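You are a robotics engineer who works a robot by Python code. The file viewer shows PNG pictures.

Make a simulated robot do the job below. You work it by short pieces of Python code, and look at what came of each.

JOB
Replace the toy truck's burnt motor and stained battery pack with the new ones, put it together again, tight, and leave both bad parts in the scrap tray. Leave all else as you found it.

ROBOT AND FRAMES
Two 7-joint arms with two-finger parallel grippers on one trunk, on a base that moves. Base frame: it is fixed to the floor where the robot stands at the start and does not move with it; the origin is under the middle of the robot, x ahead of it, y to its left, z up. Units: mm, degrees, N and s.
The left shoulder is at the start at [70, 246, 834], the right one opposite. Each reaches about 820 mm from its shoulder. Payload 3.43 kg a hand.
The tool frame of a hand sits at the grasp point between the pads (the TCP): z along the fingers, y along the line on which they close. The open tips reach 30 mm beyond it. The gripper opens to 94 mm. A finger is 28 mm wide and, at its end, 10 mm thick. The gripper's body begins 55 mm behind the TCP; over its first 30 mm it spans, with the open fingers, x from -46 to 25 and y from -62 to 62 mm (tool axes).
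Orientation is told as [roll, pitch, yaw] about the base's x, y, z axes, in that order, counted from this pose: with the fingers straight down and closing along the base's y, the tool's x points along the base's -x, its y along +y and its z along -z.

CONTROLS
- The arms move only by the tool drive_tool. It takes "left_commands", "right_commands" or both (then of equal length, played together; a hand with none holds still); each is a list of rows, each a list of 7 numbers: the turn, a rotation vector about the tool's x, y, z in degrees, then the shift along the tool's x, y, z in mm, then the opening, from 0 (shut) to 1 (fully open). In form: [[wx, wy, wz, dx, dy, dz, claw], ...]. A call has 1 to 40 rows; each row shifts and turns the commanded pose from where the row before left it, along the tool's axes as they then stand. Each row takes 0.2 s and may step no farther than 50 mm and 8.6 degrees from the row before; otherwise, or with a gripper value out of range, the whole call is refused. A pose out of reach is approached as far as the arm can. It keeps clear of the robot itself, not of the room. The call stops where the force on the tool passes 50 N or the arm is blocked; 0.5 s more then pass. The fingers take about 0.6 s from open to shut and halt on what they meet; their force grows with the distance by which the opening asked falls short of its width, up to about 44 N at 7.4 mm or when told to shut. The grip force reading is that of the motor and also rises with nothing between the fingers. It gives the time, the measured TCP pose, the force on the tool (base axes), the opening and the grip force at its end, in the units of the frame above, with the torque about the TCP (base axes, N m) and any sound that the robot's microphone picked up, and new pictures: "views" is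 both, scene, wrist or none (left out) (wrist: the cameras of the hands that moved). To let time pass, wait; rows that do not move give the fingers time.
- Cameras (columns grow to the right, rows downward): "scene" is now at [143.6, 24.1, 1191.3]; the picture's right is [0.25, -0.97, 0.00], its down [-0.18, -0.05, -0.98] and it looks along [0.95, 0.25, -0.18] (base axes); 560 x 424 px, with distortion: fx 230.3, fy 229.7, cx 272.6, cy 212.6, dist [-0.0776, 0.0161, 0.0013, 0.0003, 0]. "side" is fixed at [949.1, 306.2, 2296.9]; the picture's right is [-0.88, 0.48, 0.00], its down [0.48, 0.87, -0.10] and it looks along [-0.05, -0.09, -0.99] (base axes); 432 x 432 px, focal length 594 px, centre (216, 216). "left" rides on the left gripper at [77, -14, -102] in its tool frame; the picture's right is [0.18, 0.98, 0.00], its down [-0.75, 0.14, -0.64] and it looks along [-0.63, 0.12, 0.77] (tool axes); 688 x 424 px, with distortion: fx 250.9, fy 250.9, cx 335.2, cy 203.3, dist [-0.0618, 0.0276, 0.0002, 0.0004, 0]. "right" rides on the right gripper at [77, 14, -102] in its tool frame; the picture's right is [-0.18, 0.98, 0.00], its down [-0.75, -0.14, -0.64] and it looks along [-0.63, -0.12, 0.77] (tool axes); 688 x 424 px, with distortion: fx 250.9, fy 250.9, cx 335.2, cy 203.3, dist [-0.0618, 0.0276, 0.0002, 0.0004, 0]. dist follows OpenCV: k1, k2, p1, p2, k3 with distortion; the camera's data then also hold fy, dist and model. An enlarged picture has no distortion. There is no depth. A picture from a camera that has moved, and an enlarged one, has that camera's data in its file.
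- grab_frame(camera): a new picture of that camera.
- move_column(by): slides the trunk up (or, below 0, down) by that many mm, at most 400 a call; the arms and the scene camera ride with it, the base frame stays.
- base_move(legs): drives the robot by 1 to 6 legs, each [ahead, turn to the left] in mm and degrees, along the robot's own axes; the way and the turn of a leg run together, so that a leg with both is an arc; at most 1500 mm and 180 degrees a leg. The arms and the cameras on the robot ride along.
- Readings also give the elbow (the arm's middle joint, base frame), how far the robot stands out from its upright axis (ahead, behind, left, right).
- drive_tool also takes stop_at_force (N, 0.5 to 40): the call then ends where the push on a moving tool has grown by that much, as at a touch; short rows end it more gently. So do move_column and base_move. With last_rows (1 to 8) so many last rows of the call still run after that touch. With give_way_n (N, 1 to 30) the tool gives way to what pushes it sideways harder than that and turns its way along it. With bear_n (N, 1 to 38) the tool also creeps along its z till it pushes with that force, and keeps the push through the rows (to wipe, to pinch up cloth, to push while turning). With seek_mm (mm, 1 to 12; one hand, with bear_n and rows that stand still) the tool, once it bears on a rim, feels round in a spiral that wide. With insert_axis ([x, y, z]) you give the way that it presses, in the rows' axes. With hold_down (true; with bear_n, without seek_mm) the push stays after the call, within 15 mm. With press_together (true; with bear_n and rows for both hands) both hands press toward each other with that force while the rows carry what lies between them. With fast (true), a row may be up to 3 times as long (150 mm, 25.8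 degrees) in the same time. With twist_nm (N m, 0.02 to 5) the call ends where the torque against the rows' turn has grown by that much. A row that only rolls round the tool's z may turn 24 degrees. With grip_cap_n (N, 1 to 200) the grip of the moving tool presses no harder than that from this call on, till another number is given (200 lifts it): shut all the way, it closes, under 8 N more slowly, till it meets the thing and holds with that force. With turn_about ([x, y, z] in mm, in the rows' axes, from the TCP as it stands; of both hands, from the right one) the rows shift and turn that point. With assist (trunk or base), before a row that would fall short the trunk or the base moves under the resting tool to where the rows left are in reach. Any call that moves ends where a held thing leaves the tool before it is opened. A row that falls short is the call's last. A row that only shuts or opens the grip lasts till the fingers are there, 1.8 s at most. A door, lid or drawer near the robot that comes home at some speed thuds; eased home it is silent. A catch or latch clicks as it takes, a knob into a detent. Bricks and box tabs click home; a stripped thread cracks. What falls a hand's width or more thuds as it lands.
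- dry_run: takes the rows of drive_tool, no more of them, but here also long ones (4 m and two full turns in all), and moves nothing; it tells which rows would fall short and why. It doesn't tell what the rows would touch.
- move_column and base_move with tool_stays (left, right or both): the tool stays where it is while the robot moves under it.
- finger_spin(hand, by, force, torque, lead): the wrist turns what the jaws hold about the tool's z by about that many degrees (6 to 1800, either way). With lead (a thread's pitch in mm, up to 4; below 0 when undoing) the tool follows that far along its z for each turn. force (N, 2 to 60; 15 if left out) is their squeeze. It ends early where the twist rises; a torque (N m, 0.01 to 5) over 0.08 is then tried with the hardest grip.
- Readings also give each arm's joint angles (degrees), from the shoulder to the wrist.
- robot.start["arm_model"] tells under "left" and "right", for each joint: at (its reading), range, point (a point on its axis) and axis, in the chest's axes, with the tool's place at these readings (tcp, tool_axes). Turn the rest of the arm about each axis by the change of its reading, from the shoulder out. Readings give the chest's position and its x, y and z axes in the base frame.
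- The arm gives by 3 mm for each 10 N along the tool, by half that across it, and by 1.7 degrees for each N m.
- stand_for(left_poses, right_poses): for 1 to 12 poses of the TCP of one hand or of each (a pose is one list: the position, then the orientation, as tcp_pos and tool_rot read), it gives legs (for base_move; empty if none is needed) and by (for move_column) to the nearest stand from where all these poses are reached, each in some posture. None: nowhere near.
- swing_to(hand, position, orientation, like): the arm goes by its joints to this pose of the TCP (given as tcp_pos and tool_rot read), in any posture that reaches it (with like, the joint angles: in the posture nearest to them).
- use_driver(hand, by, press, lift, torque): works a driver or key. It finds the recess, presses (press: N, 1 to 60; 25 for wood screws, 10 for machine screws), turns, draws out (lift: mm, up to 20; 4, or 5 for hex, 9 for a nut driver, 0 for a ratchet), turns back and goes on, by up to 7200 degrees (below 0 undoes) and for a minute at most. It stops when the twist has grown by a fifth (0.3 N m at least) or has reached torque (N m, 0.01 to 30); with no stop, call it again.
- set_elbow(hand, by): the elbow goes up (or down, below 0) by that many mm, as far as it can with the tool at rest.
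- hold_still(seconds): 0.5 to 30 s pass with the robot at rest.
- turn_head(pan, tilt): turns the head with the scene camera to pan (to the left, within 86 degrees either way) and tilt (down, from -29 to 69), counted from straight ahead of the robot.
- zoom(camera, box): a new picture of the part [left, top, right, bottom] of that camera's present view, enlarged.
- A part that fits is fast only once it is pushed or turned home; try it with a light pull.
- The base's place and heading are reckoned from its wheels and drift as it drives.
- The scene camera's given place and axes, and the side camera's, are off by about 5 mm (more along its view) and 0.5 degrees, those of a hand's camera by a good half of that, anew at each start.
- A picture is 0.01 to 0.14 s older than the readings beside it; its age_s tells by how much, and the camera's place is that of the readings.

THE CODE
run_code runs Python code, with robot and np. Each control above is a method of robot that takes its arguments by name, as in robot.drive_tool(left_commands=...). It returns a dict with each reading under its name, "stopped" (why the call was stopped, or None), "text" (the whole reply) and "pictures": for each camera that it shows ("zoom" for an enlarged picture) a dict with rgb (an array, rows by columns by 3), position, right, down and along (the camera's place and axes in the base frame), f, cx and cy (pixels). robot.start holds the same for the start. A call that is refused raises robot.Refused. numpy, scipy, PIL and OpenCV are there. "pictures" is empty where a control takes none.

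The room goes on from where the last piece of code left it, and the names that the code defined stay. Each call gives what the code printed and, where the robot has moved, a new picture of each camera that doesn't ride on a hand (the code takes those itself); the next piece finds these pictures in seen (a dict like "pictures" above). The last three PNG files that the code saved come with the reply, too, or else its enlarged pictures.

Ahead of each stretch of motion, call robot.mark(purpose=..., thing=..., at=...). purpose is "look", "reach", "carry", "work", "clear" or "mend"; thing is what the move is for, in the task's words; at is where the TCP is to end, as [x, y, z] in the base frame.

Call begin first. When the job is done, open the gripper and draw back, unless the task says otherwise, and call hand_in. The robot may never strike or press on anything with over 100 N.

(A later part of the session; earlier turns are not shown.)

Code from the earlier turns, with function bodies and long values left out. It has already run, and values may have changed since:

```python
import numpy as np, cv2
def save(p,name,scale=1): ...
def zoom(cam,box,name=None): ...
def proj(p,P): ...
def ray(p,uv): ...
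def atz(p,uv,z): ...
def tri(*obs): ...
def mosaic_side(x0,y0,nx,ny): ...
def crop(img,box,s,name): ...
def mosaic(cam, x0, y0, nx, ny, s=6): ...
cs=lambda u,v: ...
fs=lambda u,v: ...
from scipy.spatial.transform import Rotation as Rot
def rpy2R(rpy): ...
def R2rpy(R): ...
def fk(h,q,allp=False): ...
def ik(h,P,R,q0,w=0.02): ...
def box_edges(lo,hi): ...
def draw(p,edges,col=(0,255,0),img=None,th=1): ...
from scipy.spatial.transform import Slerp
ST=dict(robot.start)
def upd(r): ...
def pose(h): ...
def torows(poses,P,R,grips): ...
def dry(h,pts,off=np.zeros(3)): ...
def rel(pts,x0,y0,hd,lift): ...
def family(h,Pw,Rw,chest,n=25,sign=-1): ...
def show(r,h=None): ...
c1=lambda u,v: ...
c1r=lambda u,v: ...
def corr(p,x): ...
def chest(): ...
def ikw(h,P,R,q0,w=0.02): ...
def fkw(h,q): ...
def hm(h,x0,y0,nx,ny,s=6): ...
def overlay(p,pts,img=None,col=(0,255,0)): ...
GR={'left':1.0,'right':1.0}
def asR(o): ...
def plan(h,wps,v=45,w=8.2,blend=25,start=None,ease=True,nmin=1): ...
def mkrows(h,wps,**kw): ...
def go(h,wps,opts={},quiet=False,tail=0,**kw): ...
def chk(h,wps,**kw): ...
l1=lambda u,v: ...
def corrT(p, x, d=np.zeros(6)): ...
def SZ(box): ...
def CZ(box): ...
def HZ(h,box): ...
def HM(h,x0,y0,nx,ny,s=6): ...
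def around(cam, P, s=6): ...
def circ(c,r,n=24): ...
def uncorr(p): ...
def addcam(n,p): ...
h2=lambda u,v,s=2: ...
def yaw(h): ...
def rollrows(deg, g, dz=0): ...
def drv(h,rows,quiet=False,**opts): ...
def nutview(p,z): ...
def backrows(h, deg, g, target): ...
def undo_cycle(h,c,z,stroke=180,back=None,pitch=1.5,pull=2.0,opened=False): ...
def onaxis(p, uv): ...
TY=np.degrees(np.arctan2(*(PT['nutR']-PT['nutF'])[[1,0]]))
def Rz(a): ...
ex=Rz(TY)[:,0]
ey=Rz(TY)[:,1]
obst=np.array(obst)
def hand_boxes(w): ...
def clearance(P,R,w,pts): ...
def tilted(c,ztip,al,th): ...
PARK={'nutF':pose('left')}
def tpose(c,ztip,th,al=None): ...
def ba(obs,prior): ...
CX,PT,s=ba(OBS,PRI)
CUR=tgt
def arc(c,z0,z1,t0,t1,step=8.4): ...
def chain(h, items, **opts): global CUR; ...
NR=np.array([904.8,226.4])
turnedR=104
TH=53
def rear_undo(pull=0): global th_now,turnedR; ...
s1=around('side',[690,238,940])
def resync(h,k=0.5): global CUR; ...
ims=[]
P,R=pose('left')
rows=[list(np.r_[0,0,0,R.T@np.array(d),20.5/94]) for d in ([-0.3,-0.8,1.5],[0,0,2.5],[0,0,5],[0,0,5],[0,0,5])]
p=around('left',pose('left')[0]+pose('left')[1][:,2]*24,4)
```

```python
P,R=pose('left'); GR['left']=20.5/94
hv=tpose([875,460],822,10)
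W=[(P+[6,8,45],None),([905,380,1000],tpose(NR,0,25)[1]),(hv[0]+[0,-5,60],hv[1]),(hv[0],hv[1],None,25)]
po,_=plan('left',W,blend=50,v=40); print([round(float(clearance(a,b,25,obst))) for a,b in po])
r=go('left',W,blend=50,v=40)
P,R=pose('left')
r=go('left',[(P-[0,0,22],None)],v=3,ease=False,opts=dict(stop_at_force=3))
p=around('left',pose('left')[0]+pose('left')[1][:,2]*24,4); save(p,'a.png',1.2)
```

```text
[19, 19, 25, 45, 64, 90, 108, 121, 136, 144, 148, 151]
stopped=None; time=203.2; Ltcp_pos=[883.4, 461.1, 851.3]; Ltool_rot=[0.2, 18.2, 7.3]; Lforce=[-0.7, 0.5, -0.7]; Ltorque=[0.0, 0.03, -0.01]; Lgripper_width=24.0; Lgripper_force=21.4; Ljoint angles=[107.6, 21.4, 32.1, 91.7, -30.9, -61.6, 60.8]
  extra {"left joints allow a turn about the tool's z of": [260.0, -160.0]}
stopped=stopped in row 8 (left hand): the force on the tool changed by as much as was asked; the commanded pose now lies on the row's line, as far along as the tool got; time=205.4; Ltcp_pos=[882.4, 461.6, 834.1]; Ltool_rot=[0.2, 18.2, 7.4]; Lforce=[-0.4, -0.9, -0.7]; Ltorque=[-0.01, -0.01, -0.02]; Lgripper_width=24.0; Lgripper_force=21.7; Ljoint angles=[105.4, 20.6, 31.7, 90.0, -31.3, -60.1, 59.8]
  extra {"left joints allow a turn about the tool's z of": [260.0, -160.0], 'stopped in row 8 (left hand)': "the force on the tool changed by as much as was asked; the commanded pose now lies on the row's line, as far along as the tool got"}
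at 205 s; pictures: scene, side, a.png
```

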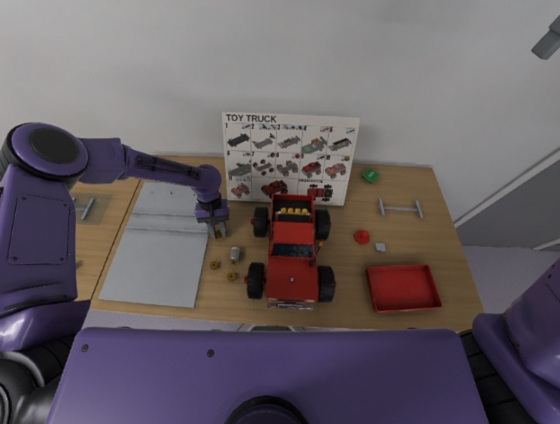

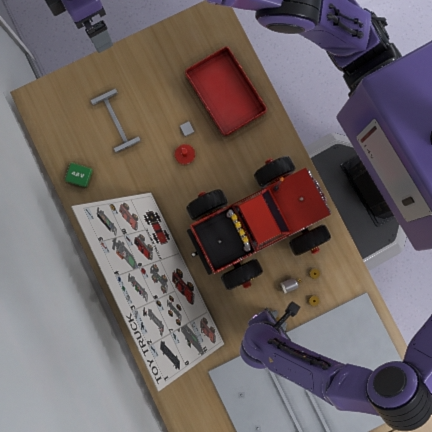

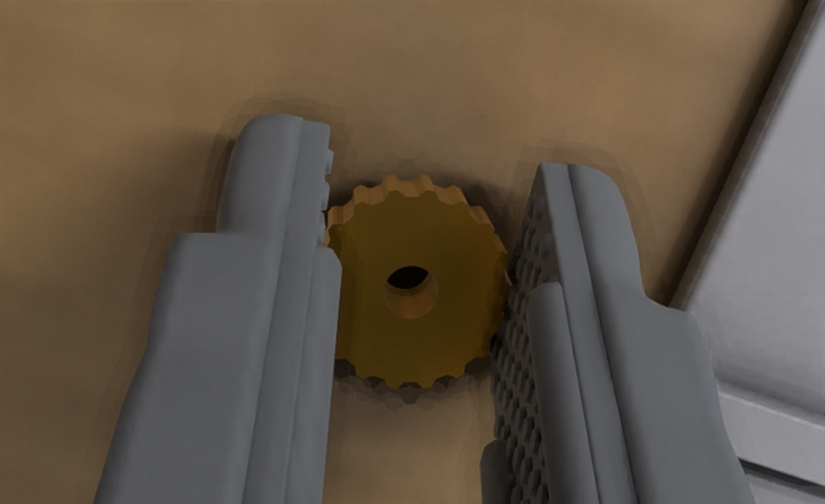

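```python
PARK['nutR']=pose('left')
def side_mosaic(x0,y0,nx,ny):
    out,first=mosaic_side(x0,y0,nx,ny); q=dict(first); q['rgb']=out; return corr(q,CX['S'])
def SM(): return side_mosaic(180,145,2,2)
REF_body=side_mosaic(180,145,3,2)
hF=PT['hoodFL']; bR=PT['bedRL']; print(hF,bR,PT['bedRR'],PT['hoodFR'])
ew=(bR-hF)/np.linalg.norm(bR-hF); print(np.degrees(np.arctan2(ew[1],ew[0])))
wall=hF+ew*(893-hF[0])/ew[0]-ey*1.6; print(wall)
GB=np.array([wall[0],wall[1],946.5])
P,R=pose('left')
robot.mark(purpose='clear',thing='rear body nut',at=[float(x) for x in P+[0,0,60]])
r=drv('left',[[0,0,0,0,0,0,35/94]],quiet=True)
robot.mark(purpose='reach',thing='truck body',at=[float(x) for x in GB])
W=[(P+[6,0,70],None,35,32),(GB+[3,75,55],TY,24),(GB+[0,0,45],TY,22),(GB+[0,0,32],TY,22,20)]
po,_=plan('left',W,blend=40); print([round(float(clearance(a,b,25,obst))) for a,b in po], clearance(GB,asR(TY),3,obst))
r=go('left',W,blend=40)
p=around('left',GB-[0,0,10],3)
E=[(hF,bR),(hF-ey*3.2,bR-ey*3.2)]
save(draw(p,E+circ([GB[0],GB[1],937.7],2)),'a.png',1.7)
```

```text
[653.3 300.5 938.2] [951.3 286.1 937.7] [945.8 162.9 936.7] [647.5 177.8 937.6]
-2.7738468925217803
[892.9 287.3 937.8]
[152, 147, 134, 108, 85, 64, 26, 15, 15] 3.907279452838651
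stopped=None; time=208.6; Ltcp_pos=[891.1, 287.2, 980.4]; Ltool_rot=[0.1, 0.0, -3.3]; Lforce=[0.7, -0.4, 0.9]; Ltorque=[0.0, 0.0, -0.02]; Lgripper_width=22.1; Lgripper_force=0.0; Ljoint angles=[125.8, 0.9, 43.6, 96.9, -32.5, -58.0, 76.1]
  extra {"left joints allow a turn about the tool's z of": [280.0, -90.0]}
at 209 s; pictures: scene, side, a.png
```

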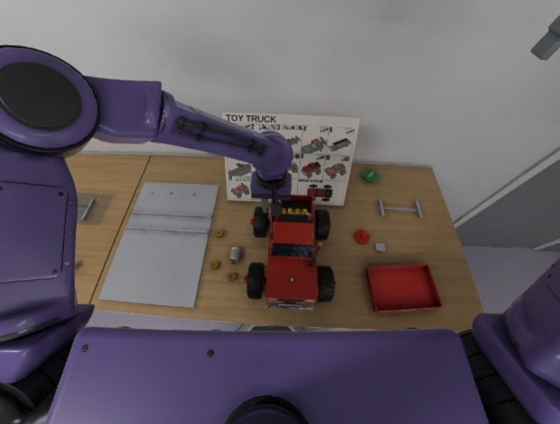

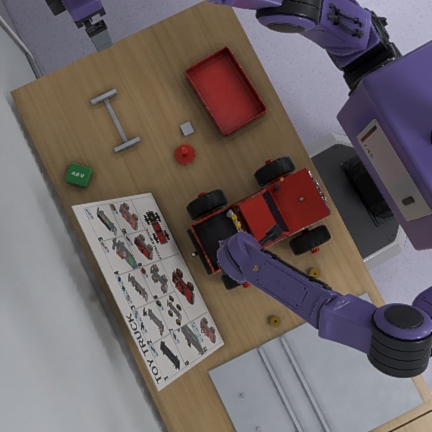

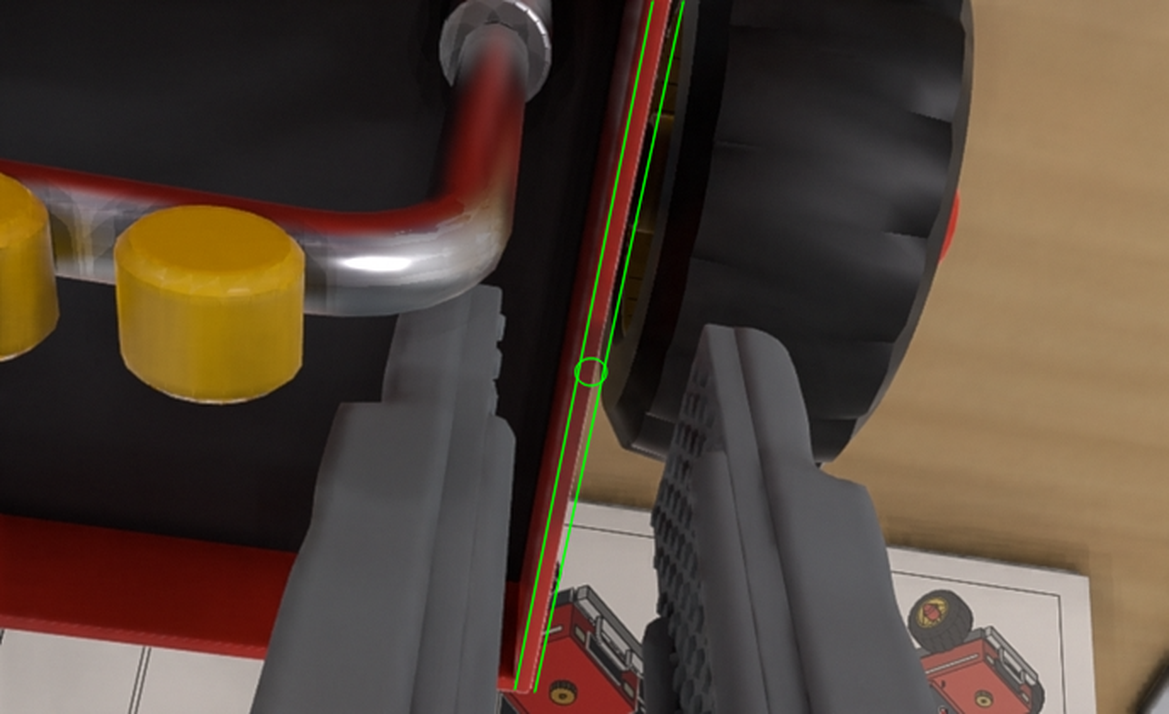

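```python
GB=np.array([893.3,287.0,947.5])
r=go('left',[(GB+[0,0,12],-2.9,18),(GB,-2.9,16,6)],v=10,blend=3,opts=dict(stop_at_force=5))
r=drv('left',[[0,0,0,0,0,0,0]]+[[0,0,0,0,0,0,0]]*2)
print(r['left_mean force'])
GRIP_body=pose('left')
B0=around('left',GB-[40,40,10],2)
save(B0,'a.png',1.5)
```

```text
stopped=None; time=210.6; Ltcp_pos=[894.6, 287.2, 946.5]; Ltool_rot=[0.0, 0.1, -2.6]; Lforce=[0.3, -0.2, -0.6]; Ltorque=[0.0, 0.0, 0.03]; Lgripper_width=15.9; Lgripper_force=0.0; Ljoint angles=[121.4, -0.9, 41.8, 94.6, -35.6, -54.9, 76.5]
  extra {"left joints allow a turn about the tool's z of": [280.0, -90.0]}
stopped=None; time=211.6; Ltcp_pos=[894.6, 287.0, 946.4]; Ltool_rot=[0.0, 0.1, -2.6]; Lforce=[0.5, -0.7, -0.8]; Ltorque=[0.0, 0.11, -0.01]; Lgripper_width=2.3; Lgripper_force=44.4; Ljoint angles=[121.4, -1.0, 41.8, 94.6, -35.6, -54.9, 76.5]
  extra {'left_mean force': [0.08, -0.17, -0.03], 'right_mean force': [-0.06, -0.02, -0.13], "left joints allow a turn about the tool's z of": [280.0, -90.0]}
[0.08, -0.17, -0.03]
at 212 s; pictures: scene, side, a.png
```

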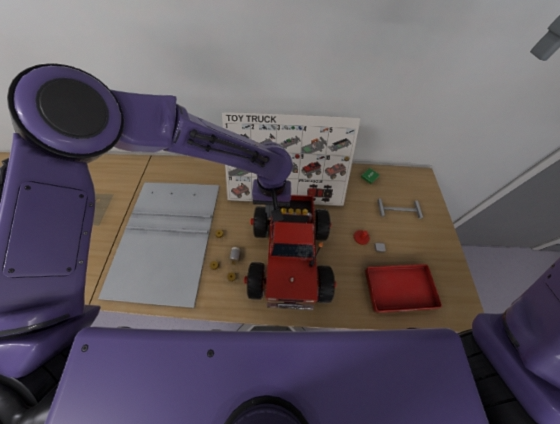

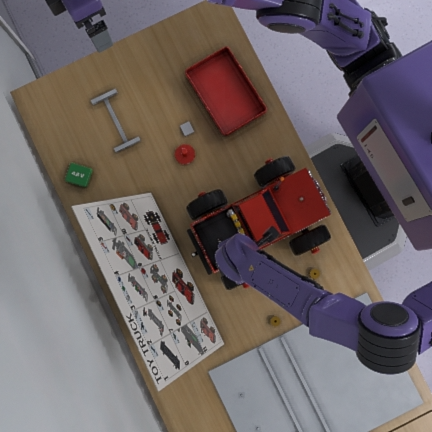

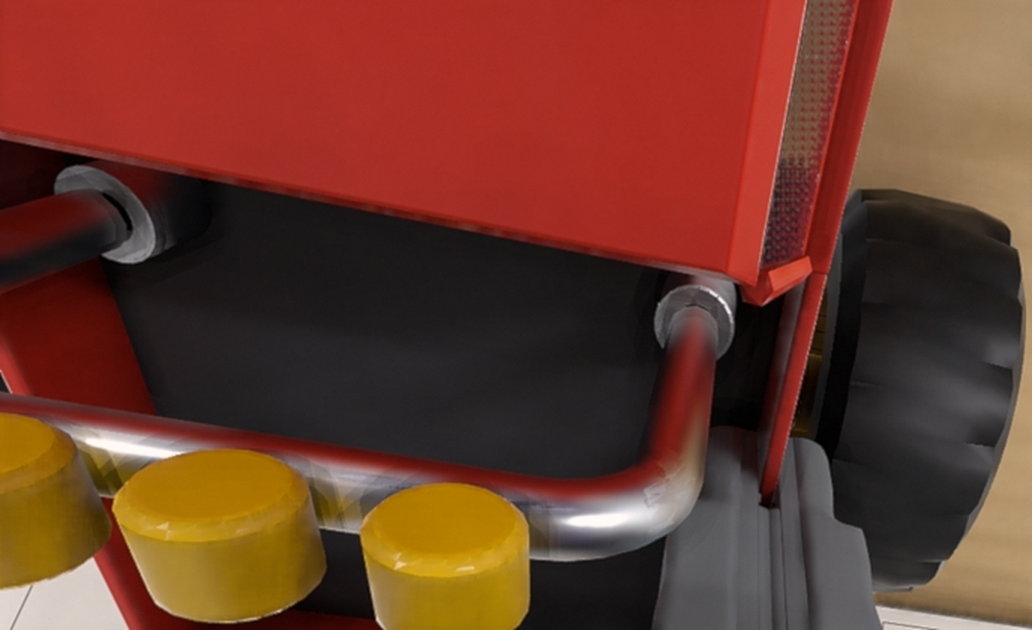

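```python
Bfull0=robot.grab_frame(camera='left')['pictures']['left']
robot.mark(purpose='carry',thing='truck body',at=[790,575,868])
r=drv('left',[[0,0,0,0,0,-2,0]]*2+[[0,0,0,0,0,-4,0]]*3+[[0,0,0,0,0,0,0]]*3,stop_at_force=9)
B1=around('left',pose('left')[0]-[41,40,9],2)
Bfull1=robot.grab_frame(camera='left')['pictures']['left']
save(np.vstack([Bfull0['rgb'],Bfull1['rgb']]),'a.png',1.3)
c=around('scene',[780,235,950],3); save(c,'b.png',1.6)
```

```text
stopped=None; time=213.4; Ltcp_pos=[894.3, 286.0, 962.9]; Ltool_rot=[0.2, -0.2, -2.7]; Lforce=[0.8, 0.8, -1.9]; Ltorque=[0.05, -0.15, 0.0]; Lgripper_width=2.3; Lgripper_force=44.0; Ljoint angles=[123.6, -0.4, 42.5, 95.4, -34.0, -56.4, 76.5]
  extra {'left_mean force': [-0.22, 0.09, -1.53], 'right_mean force': [0.27, -0.12, -0.09], "left joints allow a turn about the tool's z of": [280.0, -90.0]}
at 213 s; pictures: scene, side, a.png, b.png
```

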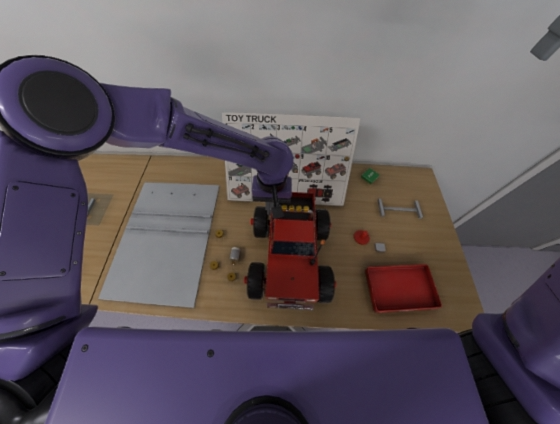

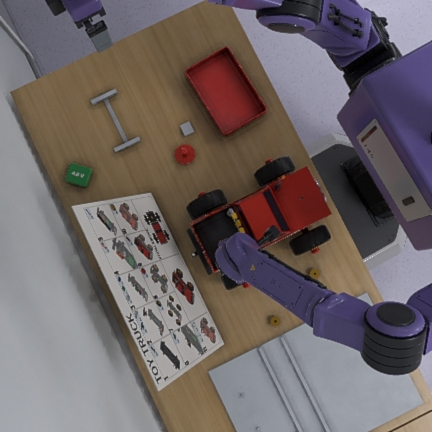

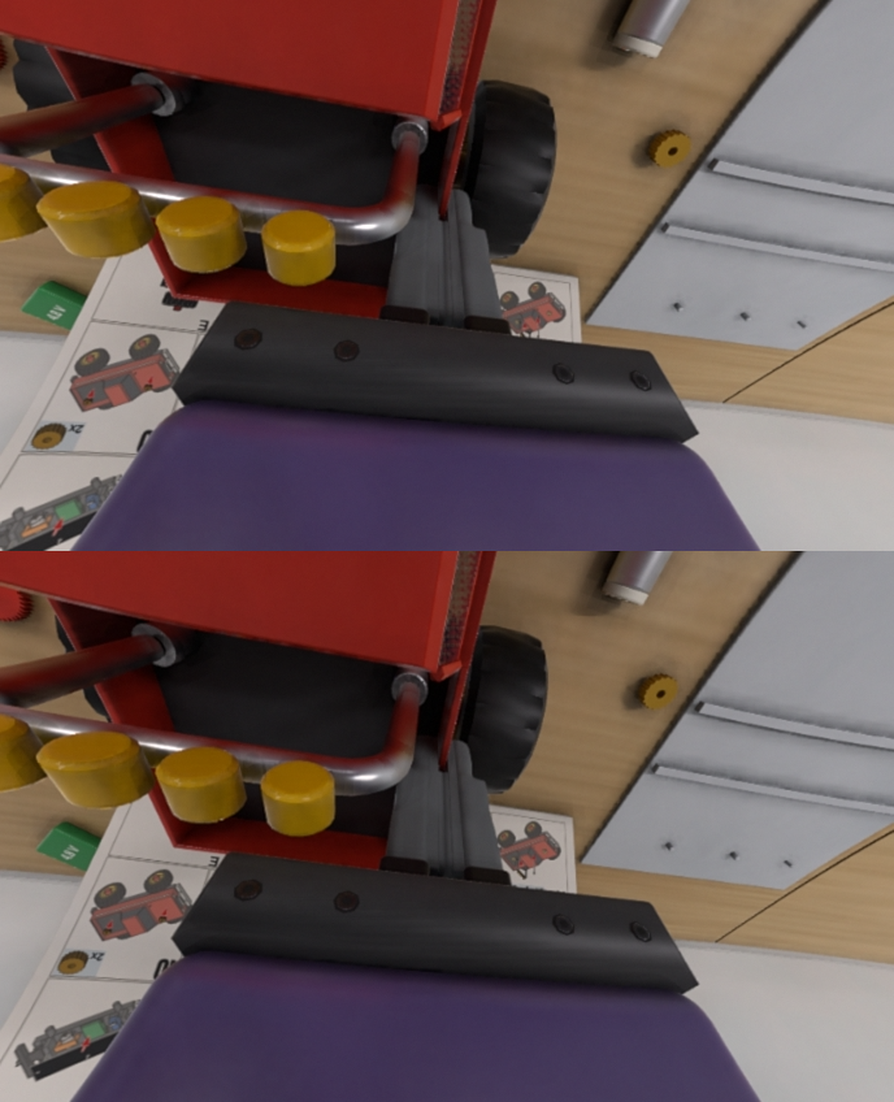

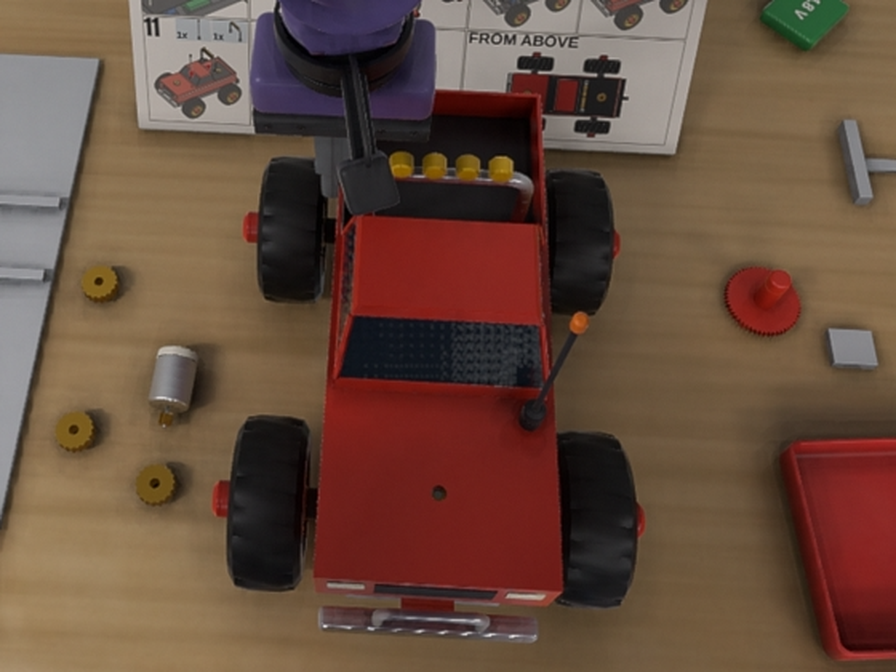

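```python
P,R=pose('left')
MB=np.array([803,560,868.])
WB=[([P[0],P[1],1020],TY,0,18),([895,400,1022],TY-28,0),([850,545,985],TY-78,0),(MB+[0,0,45],TY-90,0),(MB,TY-90,0,16)]
t=chk('left',WB,v=32,w=6.5,blend=22); print(t)
if 'every row' in t:
    r=go('left',WB,v=32,w=6.5,blend=22); print(r['left_elbow'])
    c=around('scene',[740,650,850],2.5); save(c,'b.png',1.6)
```

```text
every row is in reach
stopped=None; time=218.7; Ltcp_pos=[803.3, 560.3, 864.2]; Ltool_rot=[-0.2, -0.7, -93.0]; Lforce=[-1.5, 0.0, -1.6]; Ltorque=[-0.12, -0.1, 0.0]; Lgripper_width=2.3; Lgripper_force=43.9; Ljoint angles=[114.4, 61.7, 31.3, 125.2, -85.6, -62.1, -15.1]
  extra {"left joints allow a turn about the tool's z of": [150.0, -190.0]}
[651.7, 783.5, 1259.6]
at 219 s; pictures: scene, side, b.png
```

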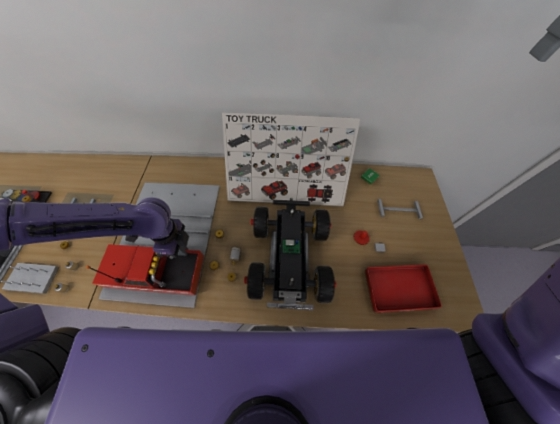

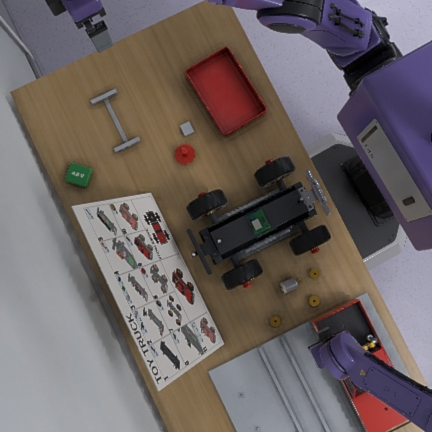

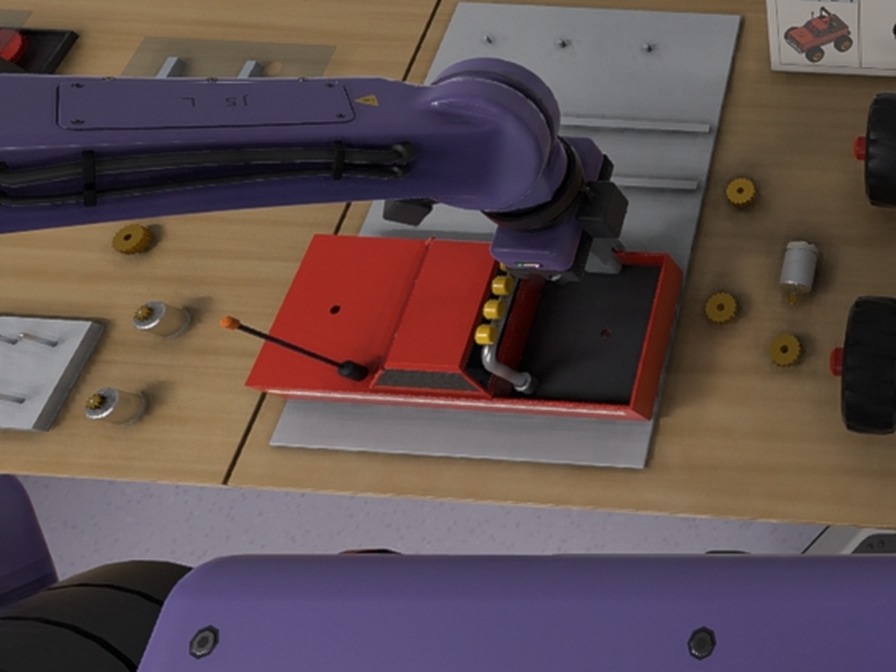

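```python
P,R=pose('left')
r=go('left',[(P-[0,0,26],None)],v=2.5,ease=False,opts=dict(stop_at_force=3.5))
Bfull2=robot.grab_frame(camera='left')['pictures']['left']
def CM(x0,y0,nx,ny): return corr(mosaic('scene',x0,y0,nx,ny),CX['C1'])
def ortho(p,z,xr,yr,res=0.2):
    """top view on the plane z in the truck's axes: up = along the truck, left = to its left"""
    xs=np.arange(xr[1],xr[0],-res); ys=np.arange(yr[1],yr[0],-res)
    X,Y=np.meshgrid(xs,ys,indexing='ij')
    Pw=T0+X.reshape(-1,1)*ex+Y.reshape(-1,1)*ey; Pw[:,2]=z
    u=proj(p,Pw).astype(np.float32).reshape(len(xs),len(ys),2)
    return cv2.remap(p['rgb'],u[...,0],u[...,1],cv2.INTER_CUBIC)
def grid(img,xr,yr,res=0.2,step=10):
    img=img.copy()
    for x in range(int(np.ceil(xr[0]/step))*step,int(xr[1])+1,step):
        v=int(round((xr[1]-x)/res)); cv2.line(img,(0,v),(8,v),(0,255,0),1); cv2.putText(img,str(x),(10,v+4),0,.4,(0,255,0),1,cv2.LINE_AA)
    for y in range(int(np.ceil(yr[0]/step))*step,int(yr[1])+1,step):
        u=int(round((yr[1]-y)/res)); cv2.line(img,(u,0),(u,8),(0,255,0),1); cv2.putText(img,str(y),(u-10,20),0,.4,(0,255,0),1,cv2.LINE_AA)
    return img
def bright(img,g=0.6): return (255*(img/255.)**g).astype(np.uint8)
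T0=np.array([695.0,236.8,0.]); TY=-2.82; ex=Rz(TY)[:,0]; ey=Rz(TY)[:,1]
def tw(x,y,z): return T0+x*ex+y*ey+[0,0,z]
def wt(P): d=np.array(P)-T0; return np.array([d@ex,d@ey,d[2]])
S2=side_mosaic(180,145,3,2); C2=CM(240,190,1,2)
xr,yr=(-40,250),(-70,70)
save(np.hstack([grid(bright(ortho(p,907,xr,yr)),xr,yr) for p in (S2,C2)]),'a.png')
```

```text
stopped=stopped in row 4 (left hand): the force on the tool changed by as much as was asked; the commanded pose now lies on the row's line, as far along as the tool got; time=220.0; Ltcp_pos=[803.9, 560.8, 862.4]; Ltool_rot=[-0.1, 0.0, -93.0]; Lforce=[0.1, 0.6, -0.7]; Ltorque=[0.05, -0.1, 0.01]; Lgripper_width=2.3; Lgripper_force=44.0; Ljoint angles=[114.0, 60.8, 31.1, 124.9, -86.4, -61.8, -14.2]
  extra {"left joints allow a turn about the tool's z of": [150.0, -190.0], 'stopped in row 4 (left hand)': "the force on the tool changed by as much as was asked; the commanded pose now lies on the row's line, as far along as the tool got"}
at 220 s; pictures: scene, side, a.png
```

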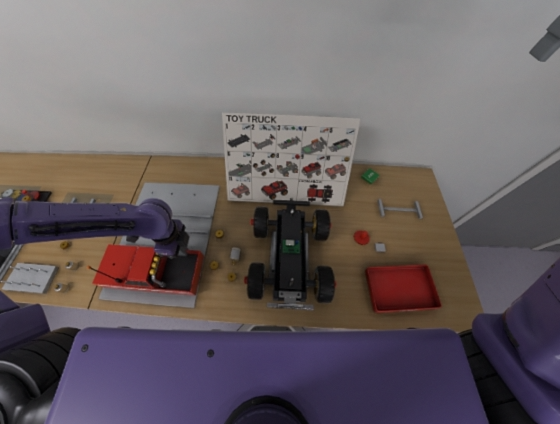

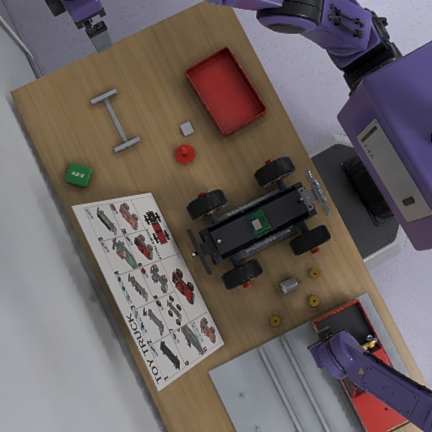

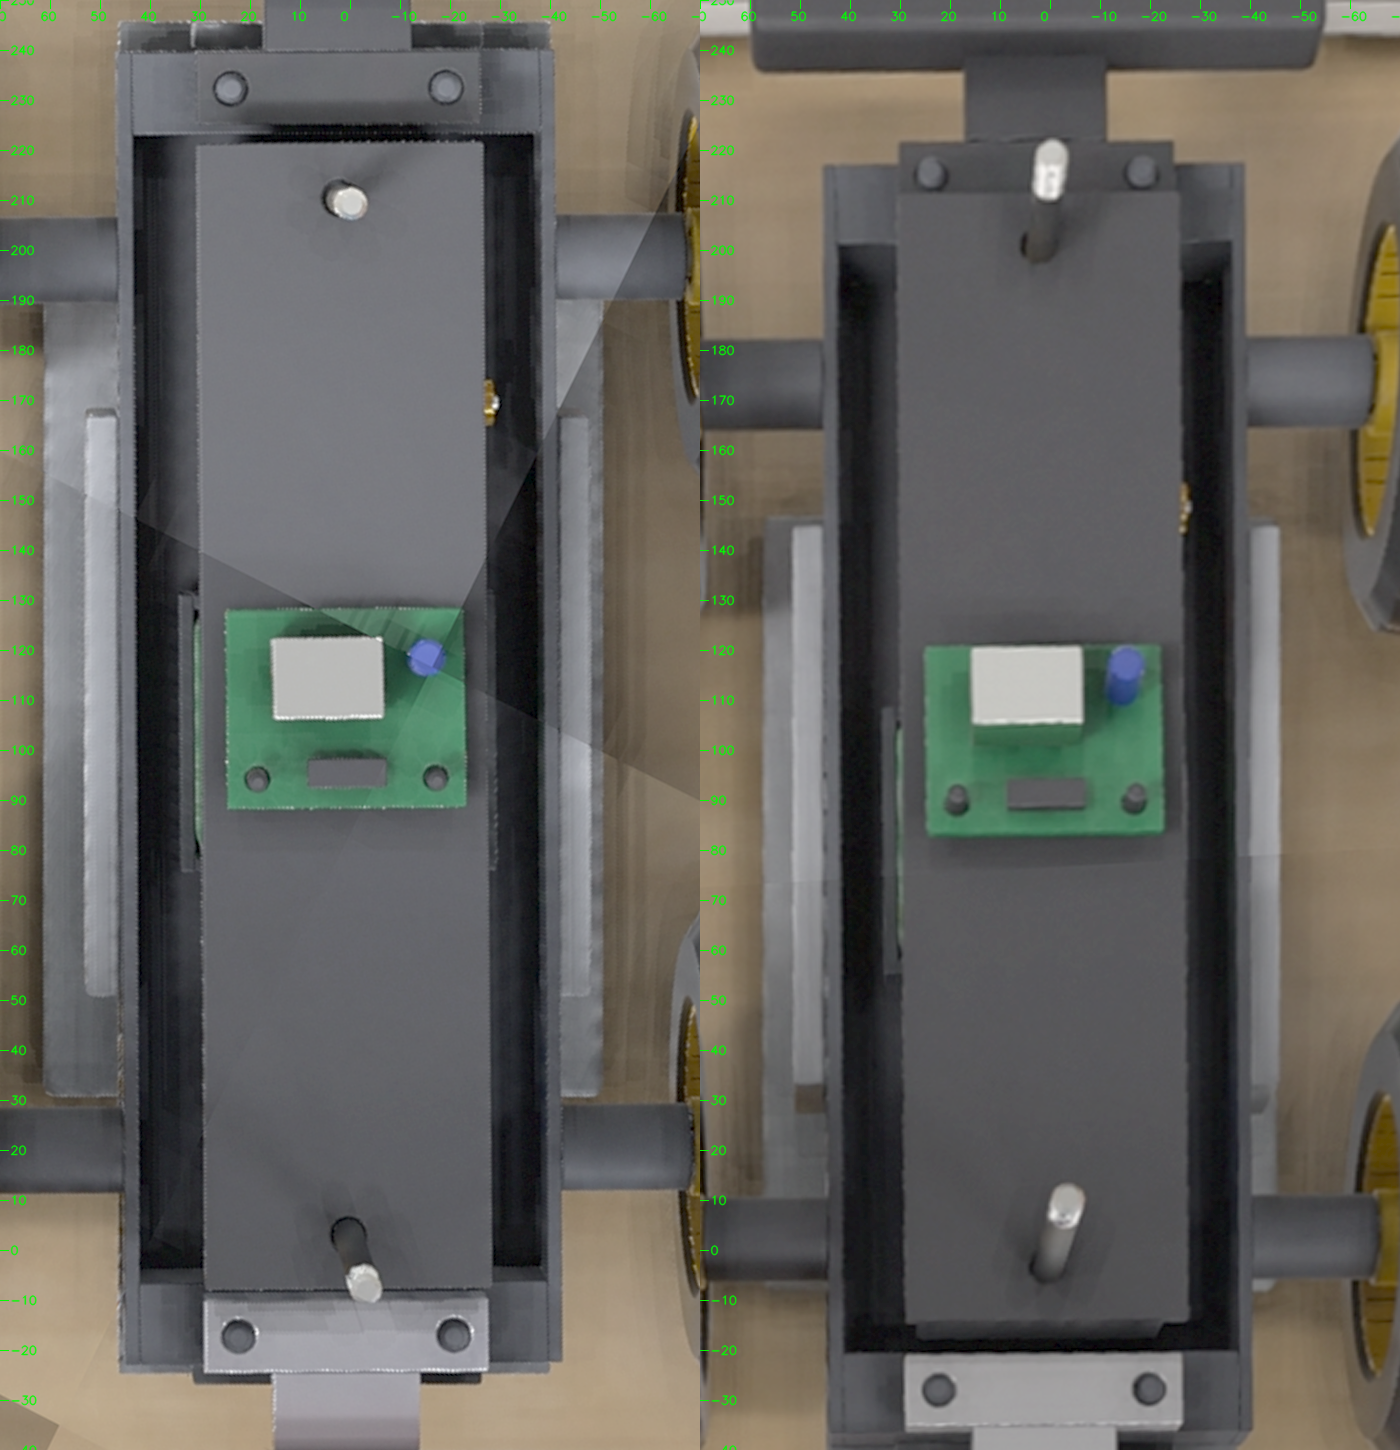

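```python
r=drv('left',[[0,0,0,0,0,1.0,0],[0,0,0,0,0,0,0]],quiet=True); print(r['left_force'],r['left_torque'],r['left_tcp_pos'])
PARK['body']=pose('left'); P,R=pose('left')
robot.mark(purpose='clear',thing='truck body',at=[float(x) for x in P+[0,0,60]])
r=drv('left',[[0,0,0,0,0,0,16/94]],quiet=True)
Bfull3=robot.grab_frame(camera='left')['pictures']['left']
GD=tw(90,0.3,913)
robot.mark(purpose='reach',thing='deck',at=[float(x) for x in GD])
W=[(P+[0,-2,45],None,16,18),(P+[5,-40,125],TY-78,40),(GD+[0,70,85],TY-8,72),(GD+[0,0,45],TY,72,30)]
r=go('left',W,blend=35)
p=around('left',tw(100,0,891),2.5); L11=p
E=[(tw(-10,y,890.6),tw(219.5,y,890.6)) for y in (-28.5,29)]
save(draw(dict(p,rgb=bright(p['rgb'])),E+circ(tw(90,0,890.6),2)),'a.png',2)
```

```text
[0.4, -0.3, 0.7] [0.0, -0.12, 0.01] [803.6, 560.6, 862.1]
stopped=None; time=225.3; Ltcp_pos=[782.9, 233.9, 959.8]; Ltool_rot=[0.1, -0.2, -3.0]; Lforce=[0.0, 0.0, -0.5]; Ltorque=[0.02, 0.01, 0.02]; Lgripper_width=71.0; Lgripper_force=0.0; Ljoint angles=[128.2, -6.5, 51.7, 108.8, -41.2, -52.1, 97.0]
  extra {"left joints allow a turn about the tool's z of": [300.0, -50.0]}
at 225 s; pictures: scene, side, a.png
```

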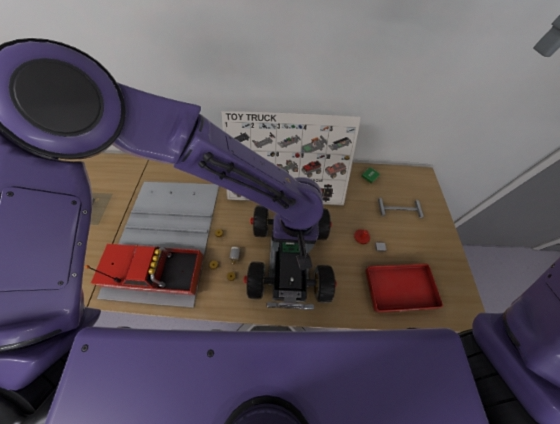

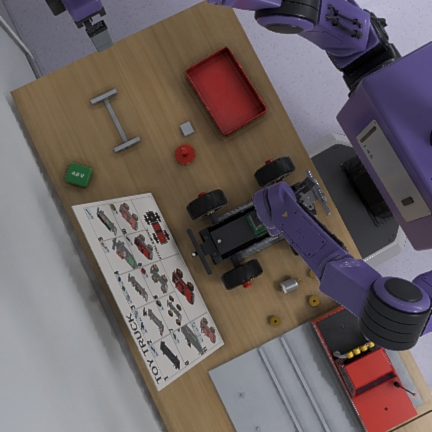

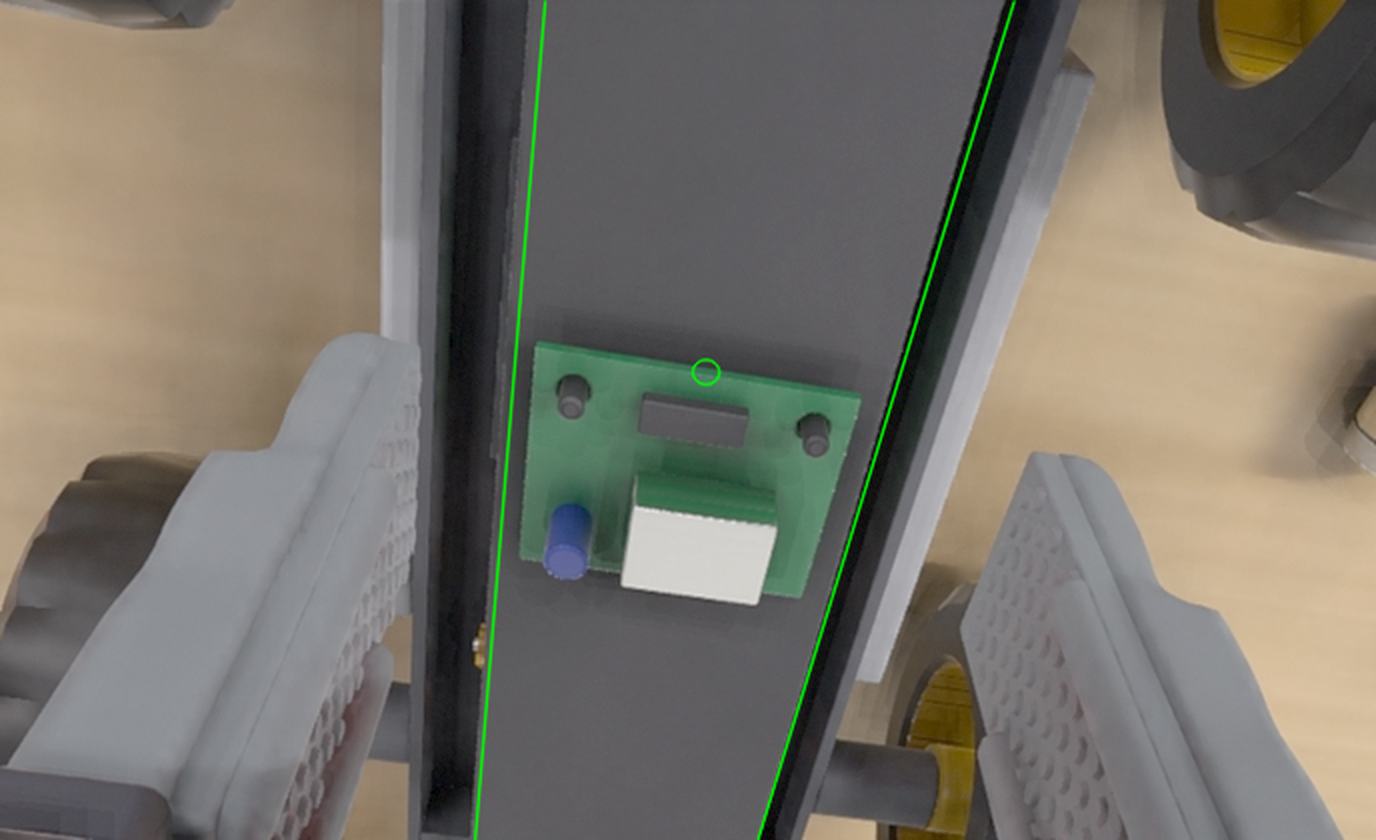

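```python
CX['L'][1]+=0.7
GD=tw(90,-0.3,912.5)
r=go('left',[(GD+[0,0,12],TY,68),(GD,TY,66,6)],v=14,blend=3,opts=dict(stop_at_force=5))
r=drv('left',[[0,0,0,0,0,0,52.5/94]]+[[0,0,0,0,0,0,52.5/94]]*2)
GRIP_deck=pose('left')
D0=robot.grab_frame(camera='left')['pictures']['left']
robot.mark(purpose='carry',thing='deck',at=[914,535,839])
r=drv('left',[[0,0,0,0,0,-2,52.5/94]]*2+[[0,0,0,0,0,-5,52.5/94]]*7,stop_at_force=7)
D1=robot.grab_frame(camera='left')['pictures']['left']
save(bright(np.vstack([D0['rgb'],D1['rgb']])),'a.png',1.3)
```

```text
stopped=None; time=228.1; Ltcp_pos=[785.2, 230.5, 910.5]; Ltool_rot=[0.2, 0.5, -3.0]; Lforce=[0.4, -0.3, -0.3]; Ltorque=[-0.02, 0.03, 0.0]; Lgripper_width=66.1; Lgripper_force=0.1; Ljoint angles=[122.9, -11.5, 46.9, 105.1, -44.9, -46.4, 96.1]
  extra {"left joints allow a turn about the tool's z of": [290.0, -40.0]}
stopped=None; time=228.8; Ltcp_pos=[785.5, 230.3, 910.2]; Ltool_rot=[0.2, 0.4, -3.1]; Lforce=[-0.2, -1.0, -0.5]; Ltorque=[0.04, 0.02, 0.01]; Lgripper_width=57.1; Lgripper_force=25.9; Ljoint angles=[122.8, -11.6, 46.9, 105.0, -44.8, -46.5, 96.1]
  extra {'left_mean force': [0.06, 0.06, -0.42], 'right_mean force': [0.0, 0.08, 0.42], "left joints allow a turn about the tool's z of": [290.0, -40.0]}
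stopped=None; time=231.1; Ltcp_pos=[784.9, 230.9, 950.0]; Ltool_rot=[0.1, 0.4, -3.1]; Lforce=[0.0, 0.5, -0.4]; Ltorque=[0.04, 0.01, 0.0]; Lgripper_width=57.0; Lgripper_force=26.3; Ljoint angles=[126.9, -7.8, 50.7, 107.2, -40.6, -51.4, 95.7]
  extra {"left joints allow a turn about the tool's z of": [300.0, -50.0]}
at 231 s; pictures: scene, side, a.png
```

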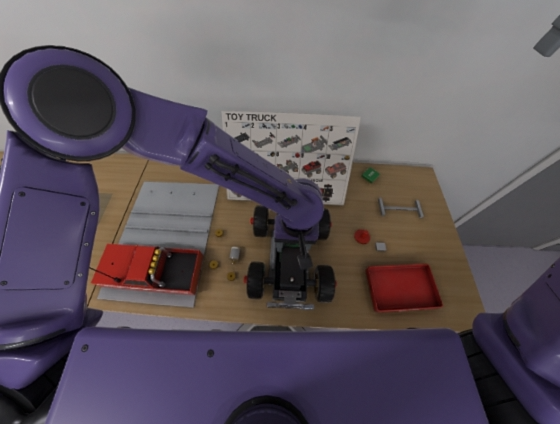

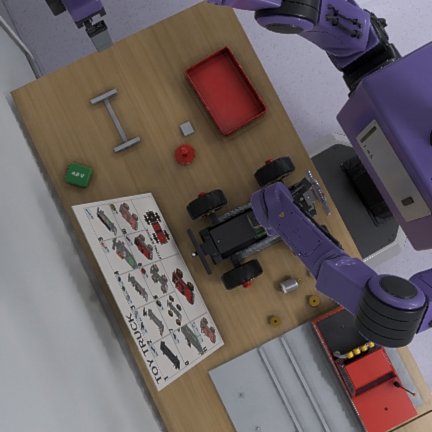

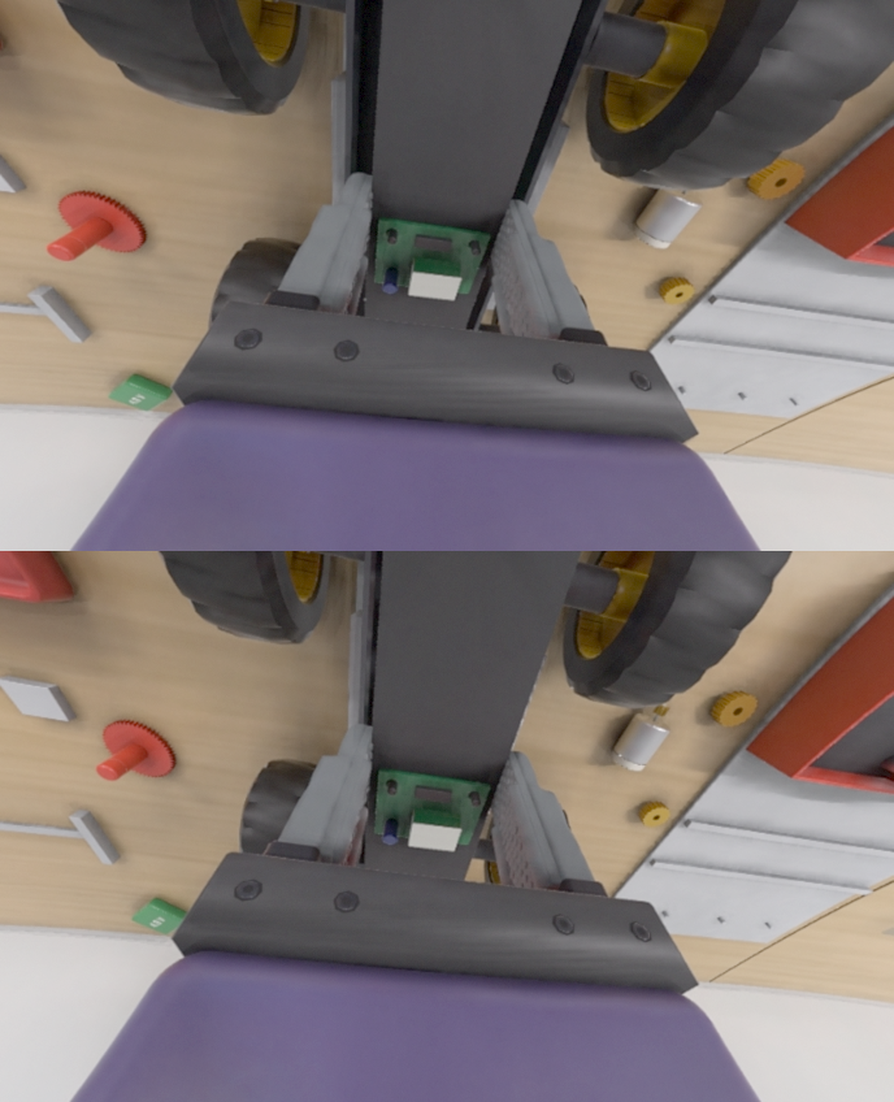

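```python
P,R=pose('left'); GR['left']=52.5/94
r=drv('left',[[0,0,0,0,0,-5,52.5/94]]*6,quiet=True,stop_at_force=7); print(r['stopped'],r['left_tcp_pos'])
if not r['stopped']:
    P,R=pose('left')
    W=[(P+[0,0,18],None,None,20),([860,430,995],TY),([915,535,940],TY),([915,535,853],TY,None,25)]
    r=go('left',W,v=38,blend=30)
    c=around('scene',[900,535,815],2.5); s=around('side',[860,535,815],3)
    save(np.hstack([c['rgb'][:420],s['rgb'][:420]]),'a.png',1.6)
```

```text
None [785.2, 230.7, 981.5]
stopped=None; time=236.5; Ltcp_pos=[915.0, 536.1, 849.7]; Ltool_rot=[-0.2, -0.1, -2.7]; Lforce=[-0.2, 0.5, -0.5]; Ltorque=[0.01, -0.04, 0.02]; Lgripper_width=57.0; Lgripper_force=25.5; Ljoint angles=[113.2, 34.7, 28.7, 101.2, -61.4, -48.2, 58.2]
  extra {"left joints allow a turn about the tool's z of": [240.0, -200.0]}
at 236 s; pictures: scene, side, a.png
```

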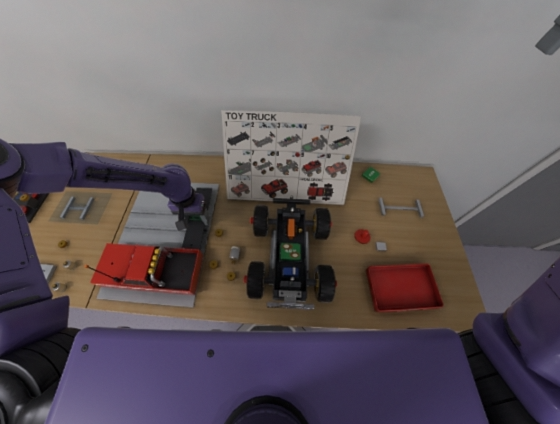

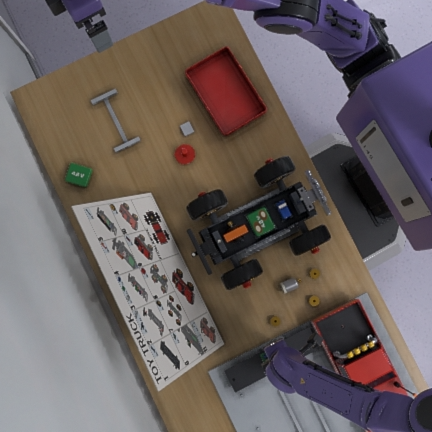

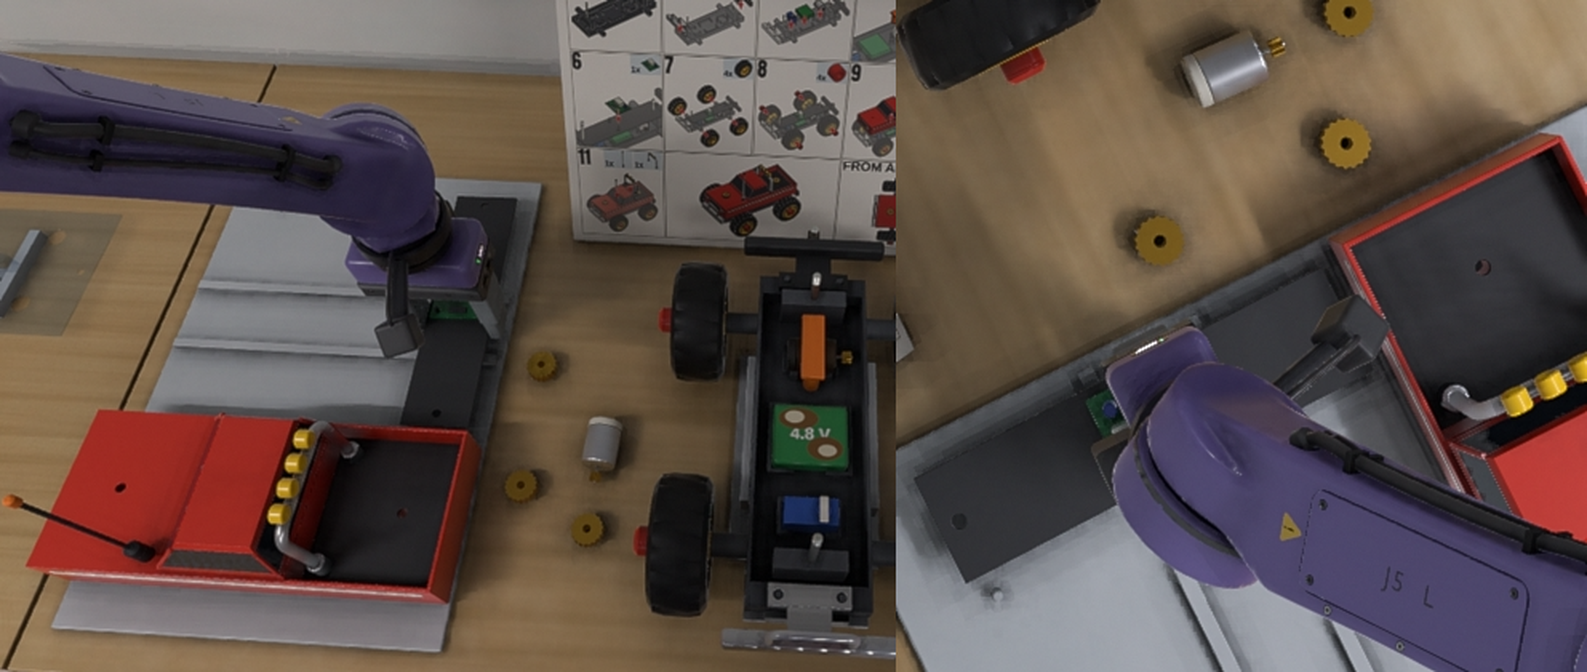

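```python
P,R=pose('left')
r=go('left',[(P-[0,0,22],None)],v=2.5,ease=False,opts=dict(stop_at_force=3))
PARK['deck']=pose('left')
D2=robot.grab_frame(camera='left')['pictures']['left']
S3=side_mosaic(200,175,2,2); C3=CM(243,205,1,2)
xr,yr=(20,215),(-50,50)
save(np.hstack([grid(bright(ortho(p,870,xr,yr,.125),.5),xr,yr,.125) for p in (S3,C3)]),'a.png')
```

```text
stopped=stopped in row 8 (left hand): the force on the tool changed by as much as was asked; the commanded pose now lies on the row's line, as far along as the tool got; time=238.6; Ltcp_pos=[915.1, 535.8, 836.2]; Ltool_rot=[-0.1, 0.0, -2.7]; Lforce=[0.1, -1.7, 0.9]; Ltorque=[0.01, 0.09, 0.0]; Lgripper_width=57.0; Lgripper_force=26.1; Ljoint angles=[111.2, 33.6, 28.4, 99.8, -62.1, -46.5, 57.9]
  extra {"left joints allow a turn about the tool's z of": [240.0, -200.0], 'stopped in row 8 (left hand)': "the force on the tool changed by as much as was asked; the commanded pose now lies on the row's line, as far along as the tool got"}
at 239 s; pictures: scene, side, a.png
```

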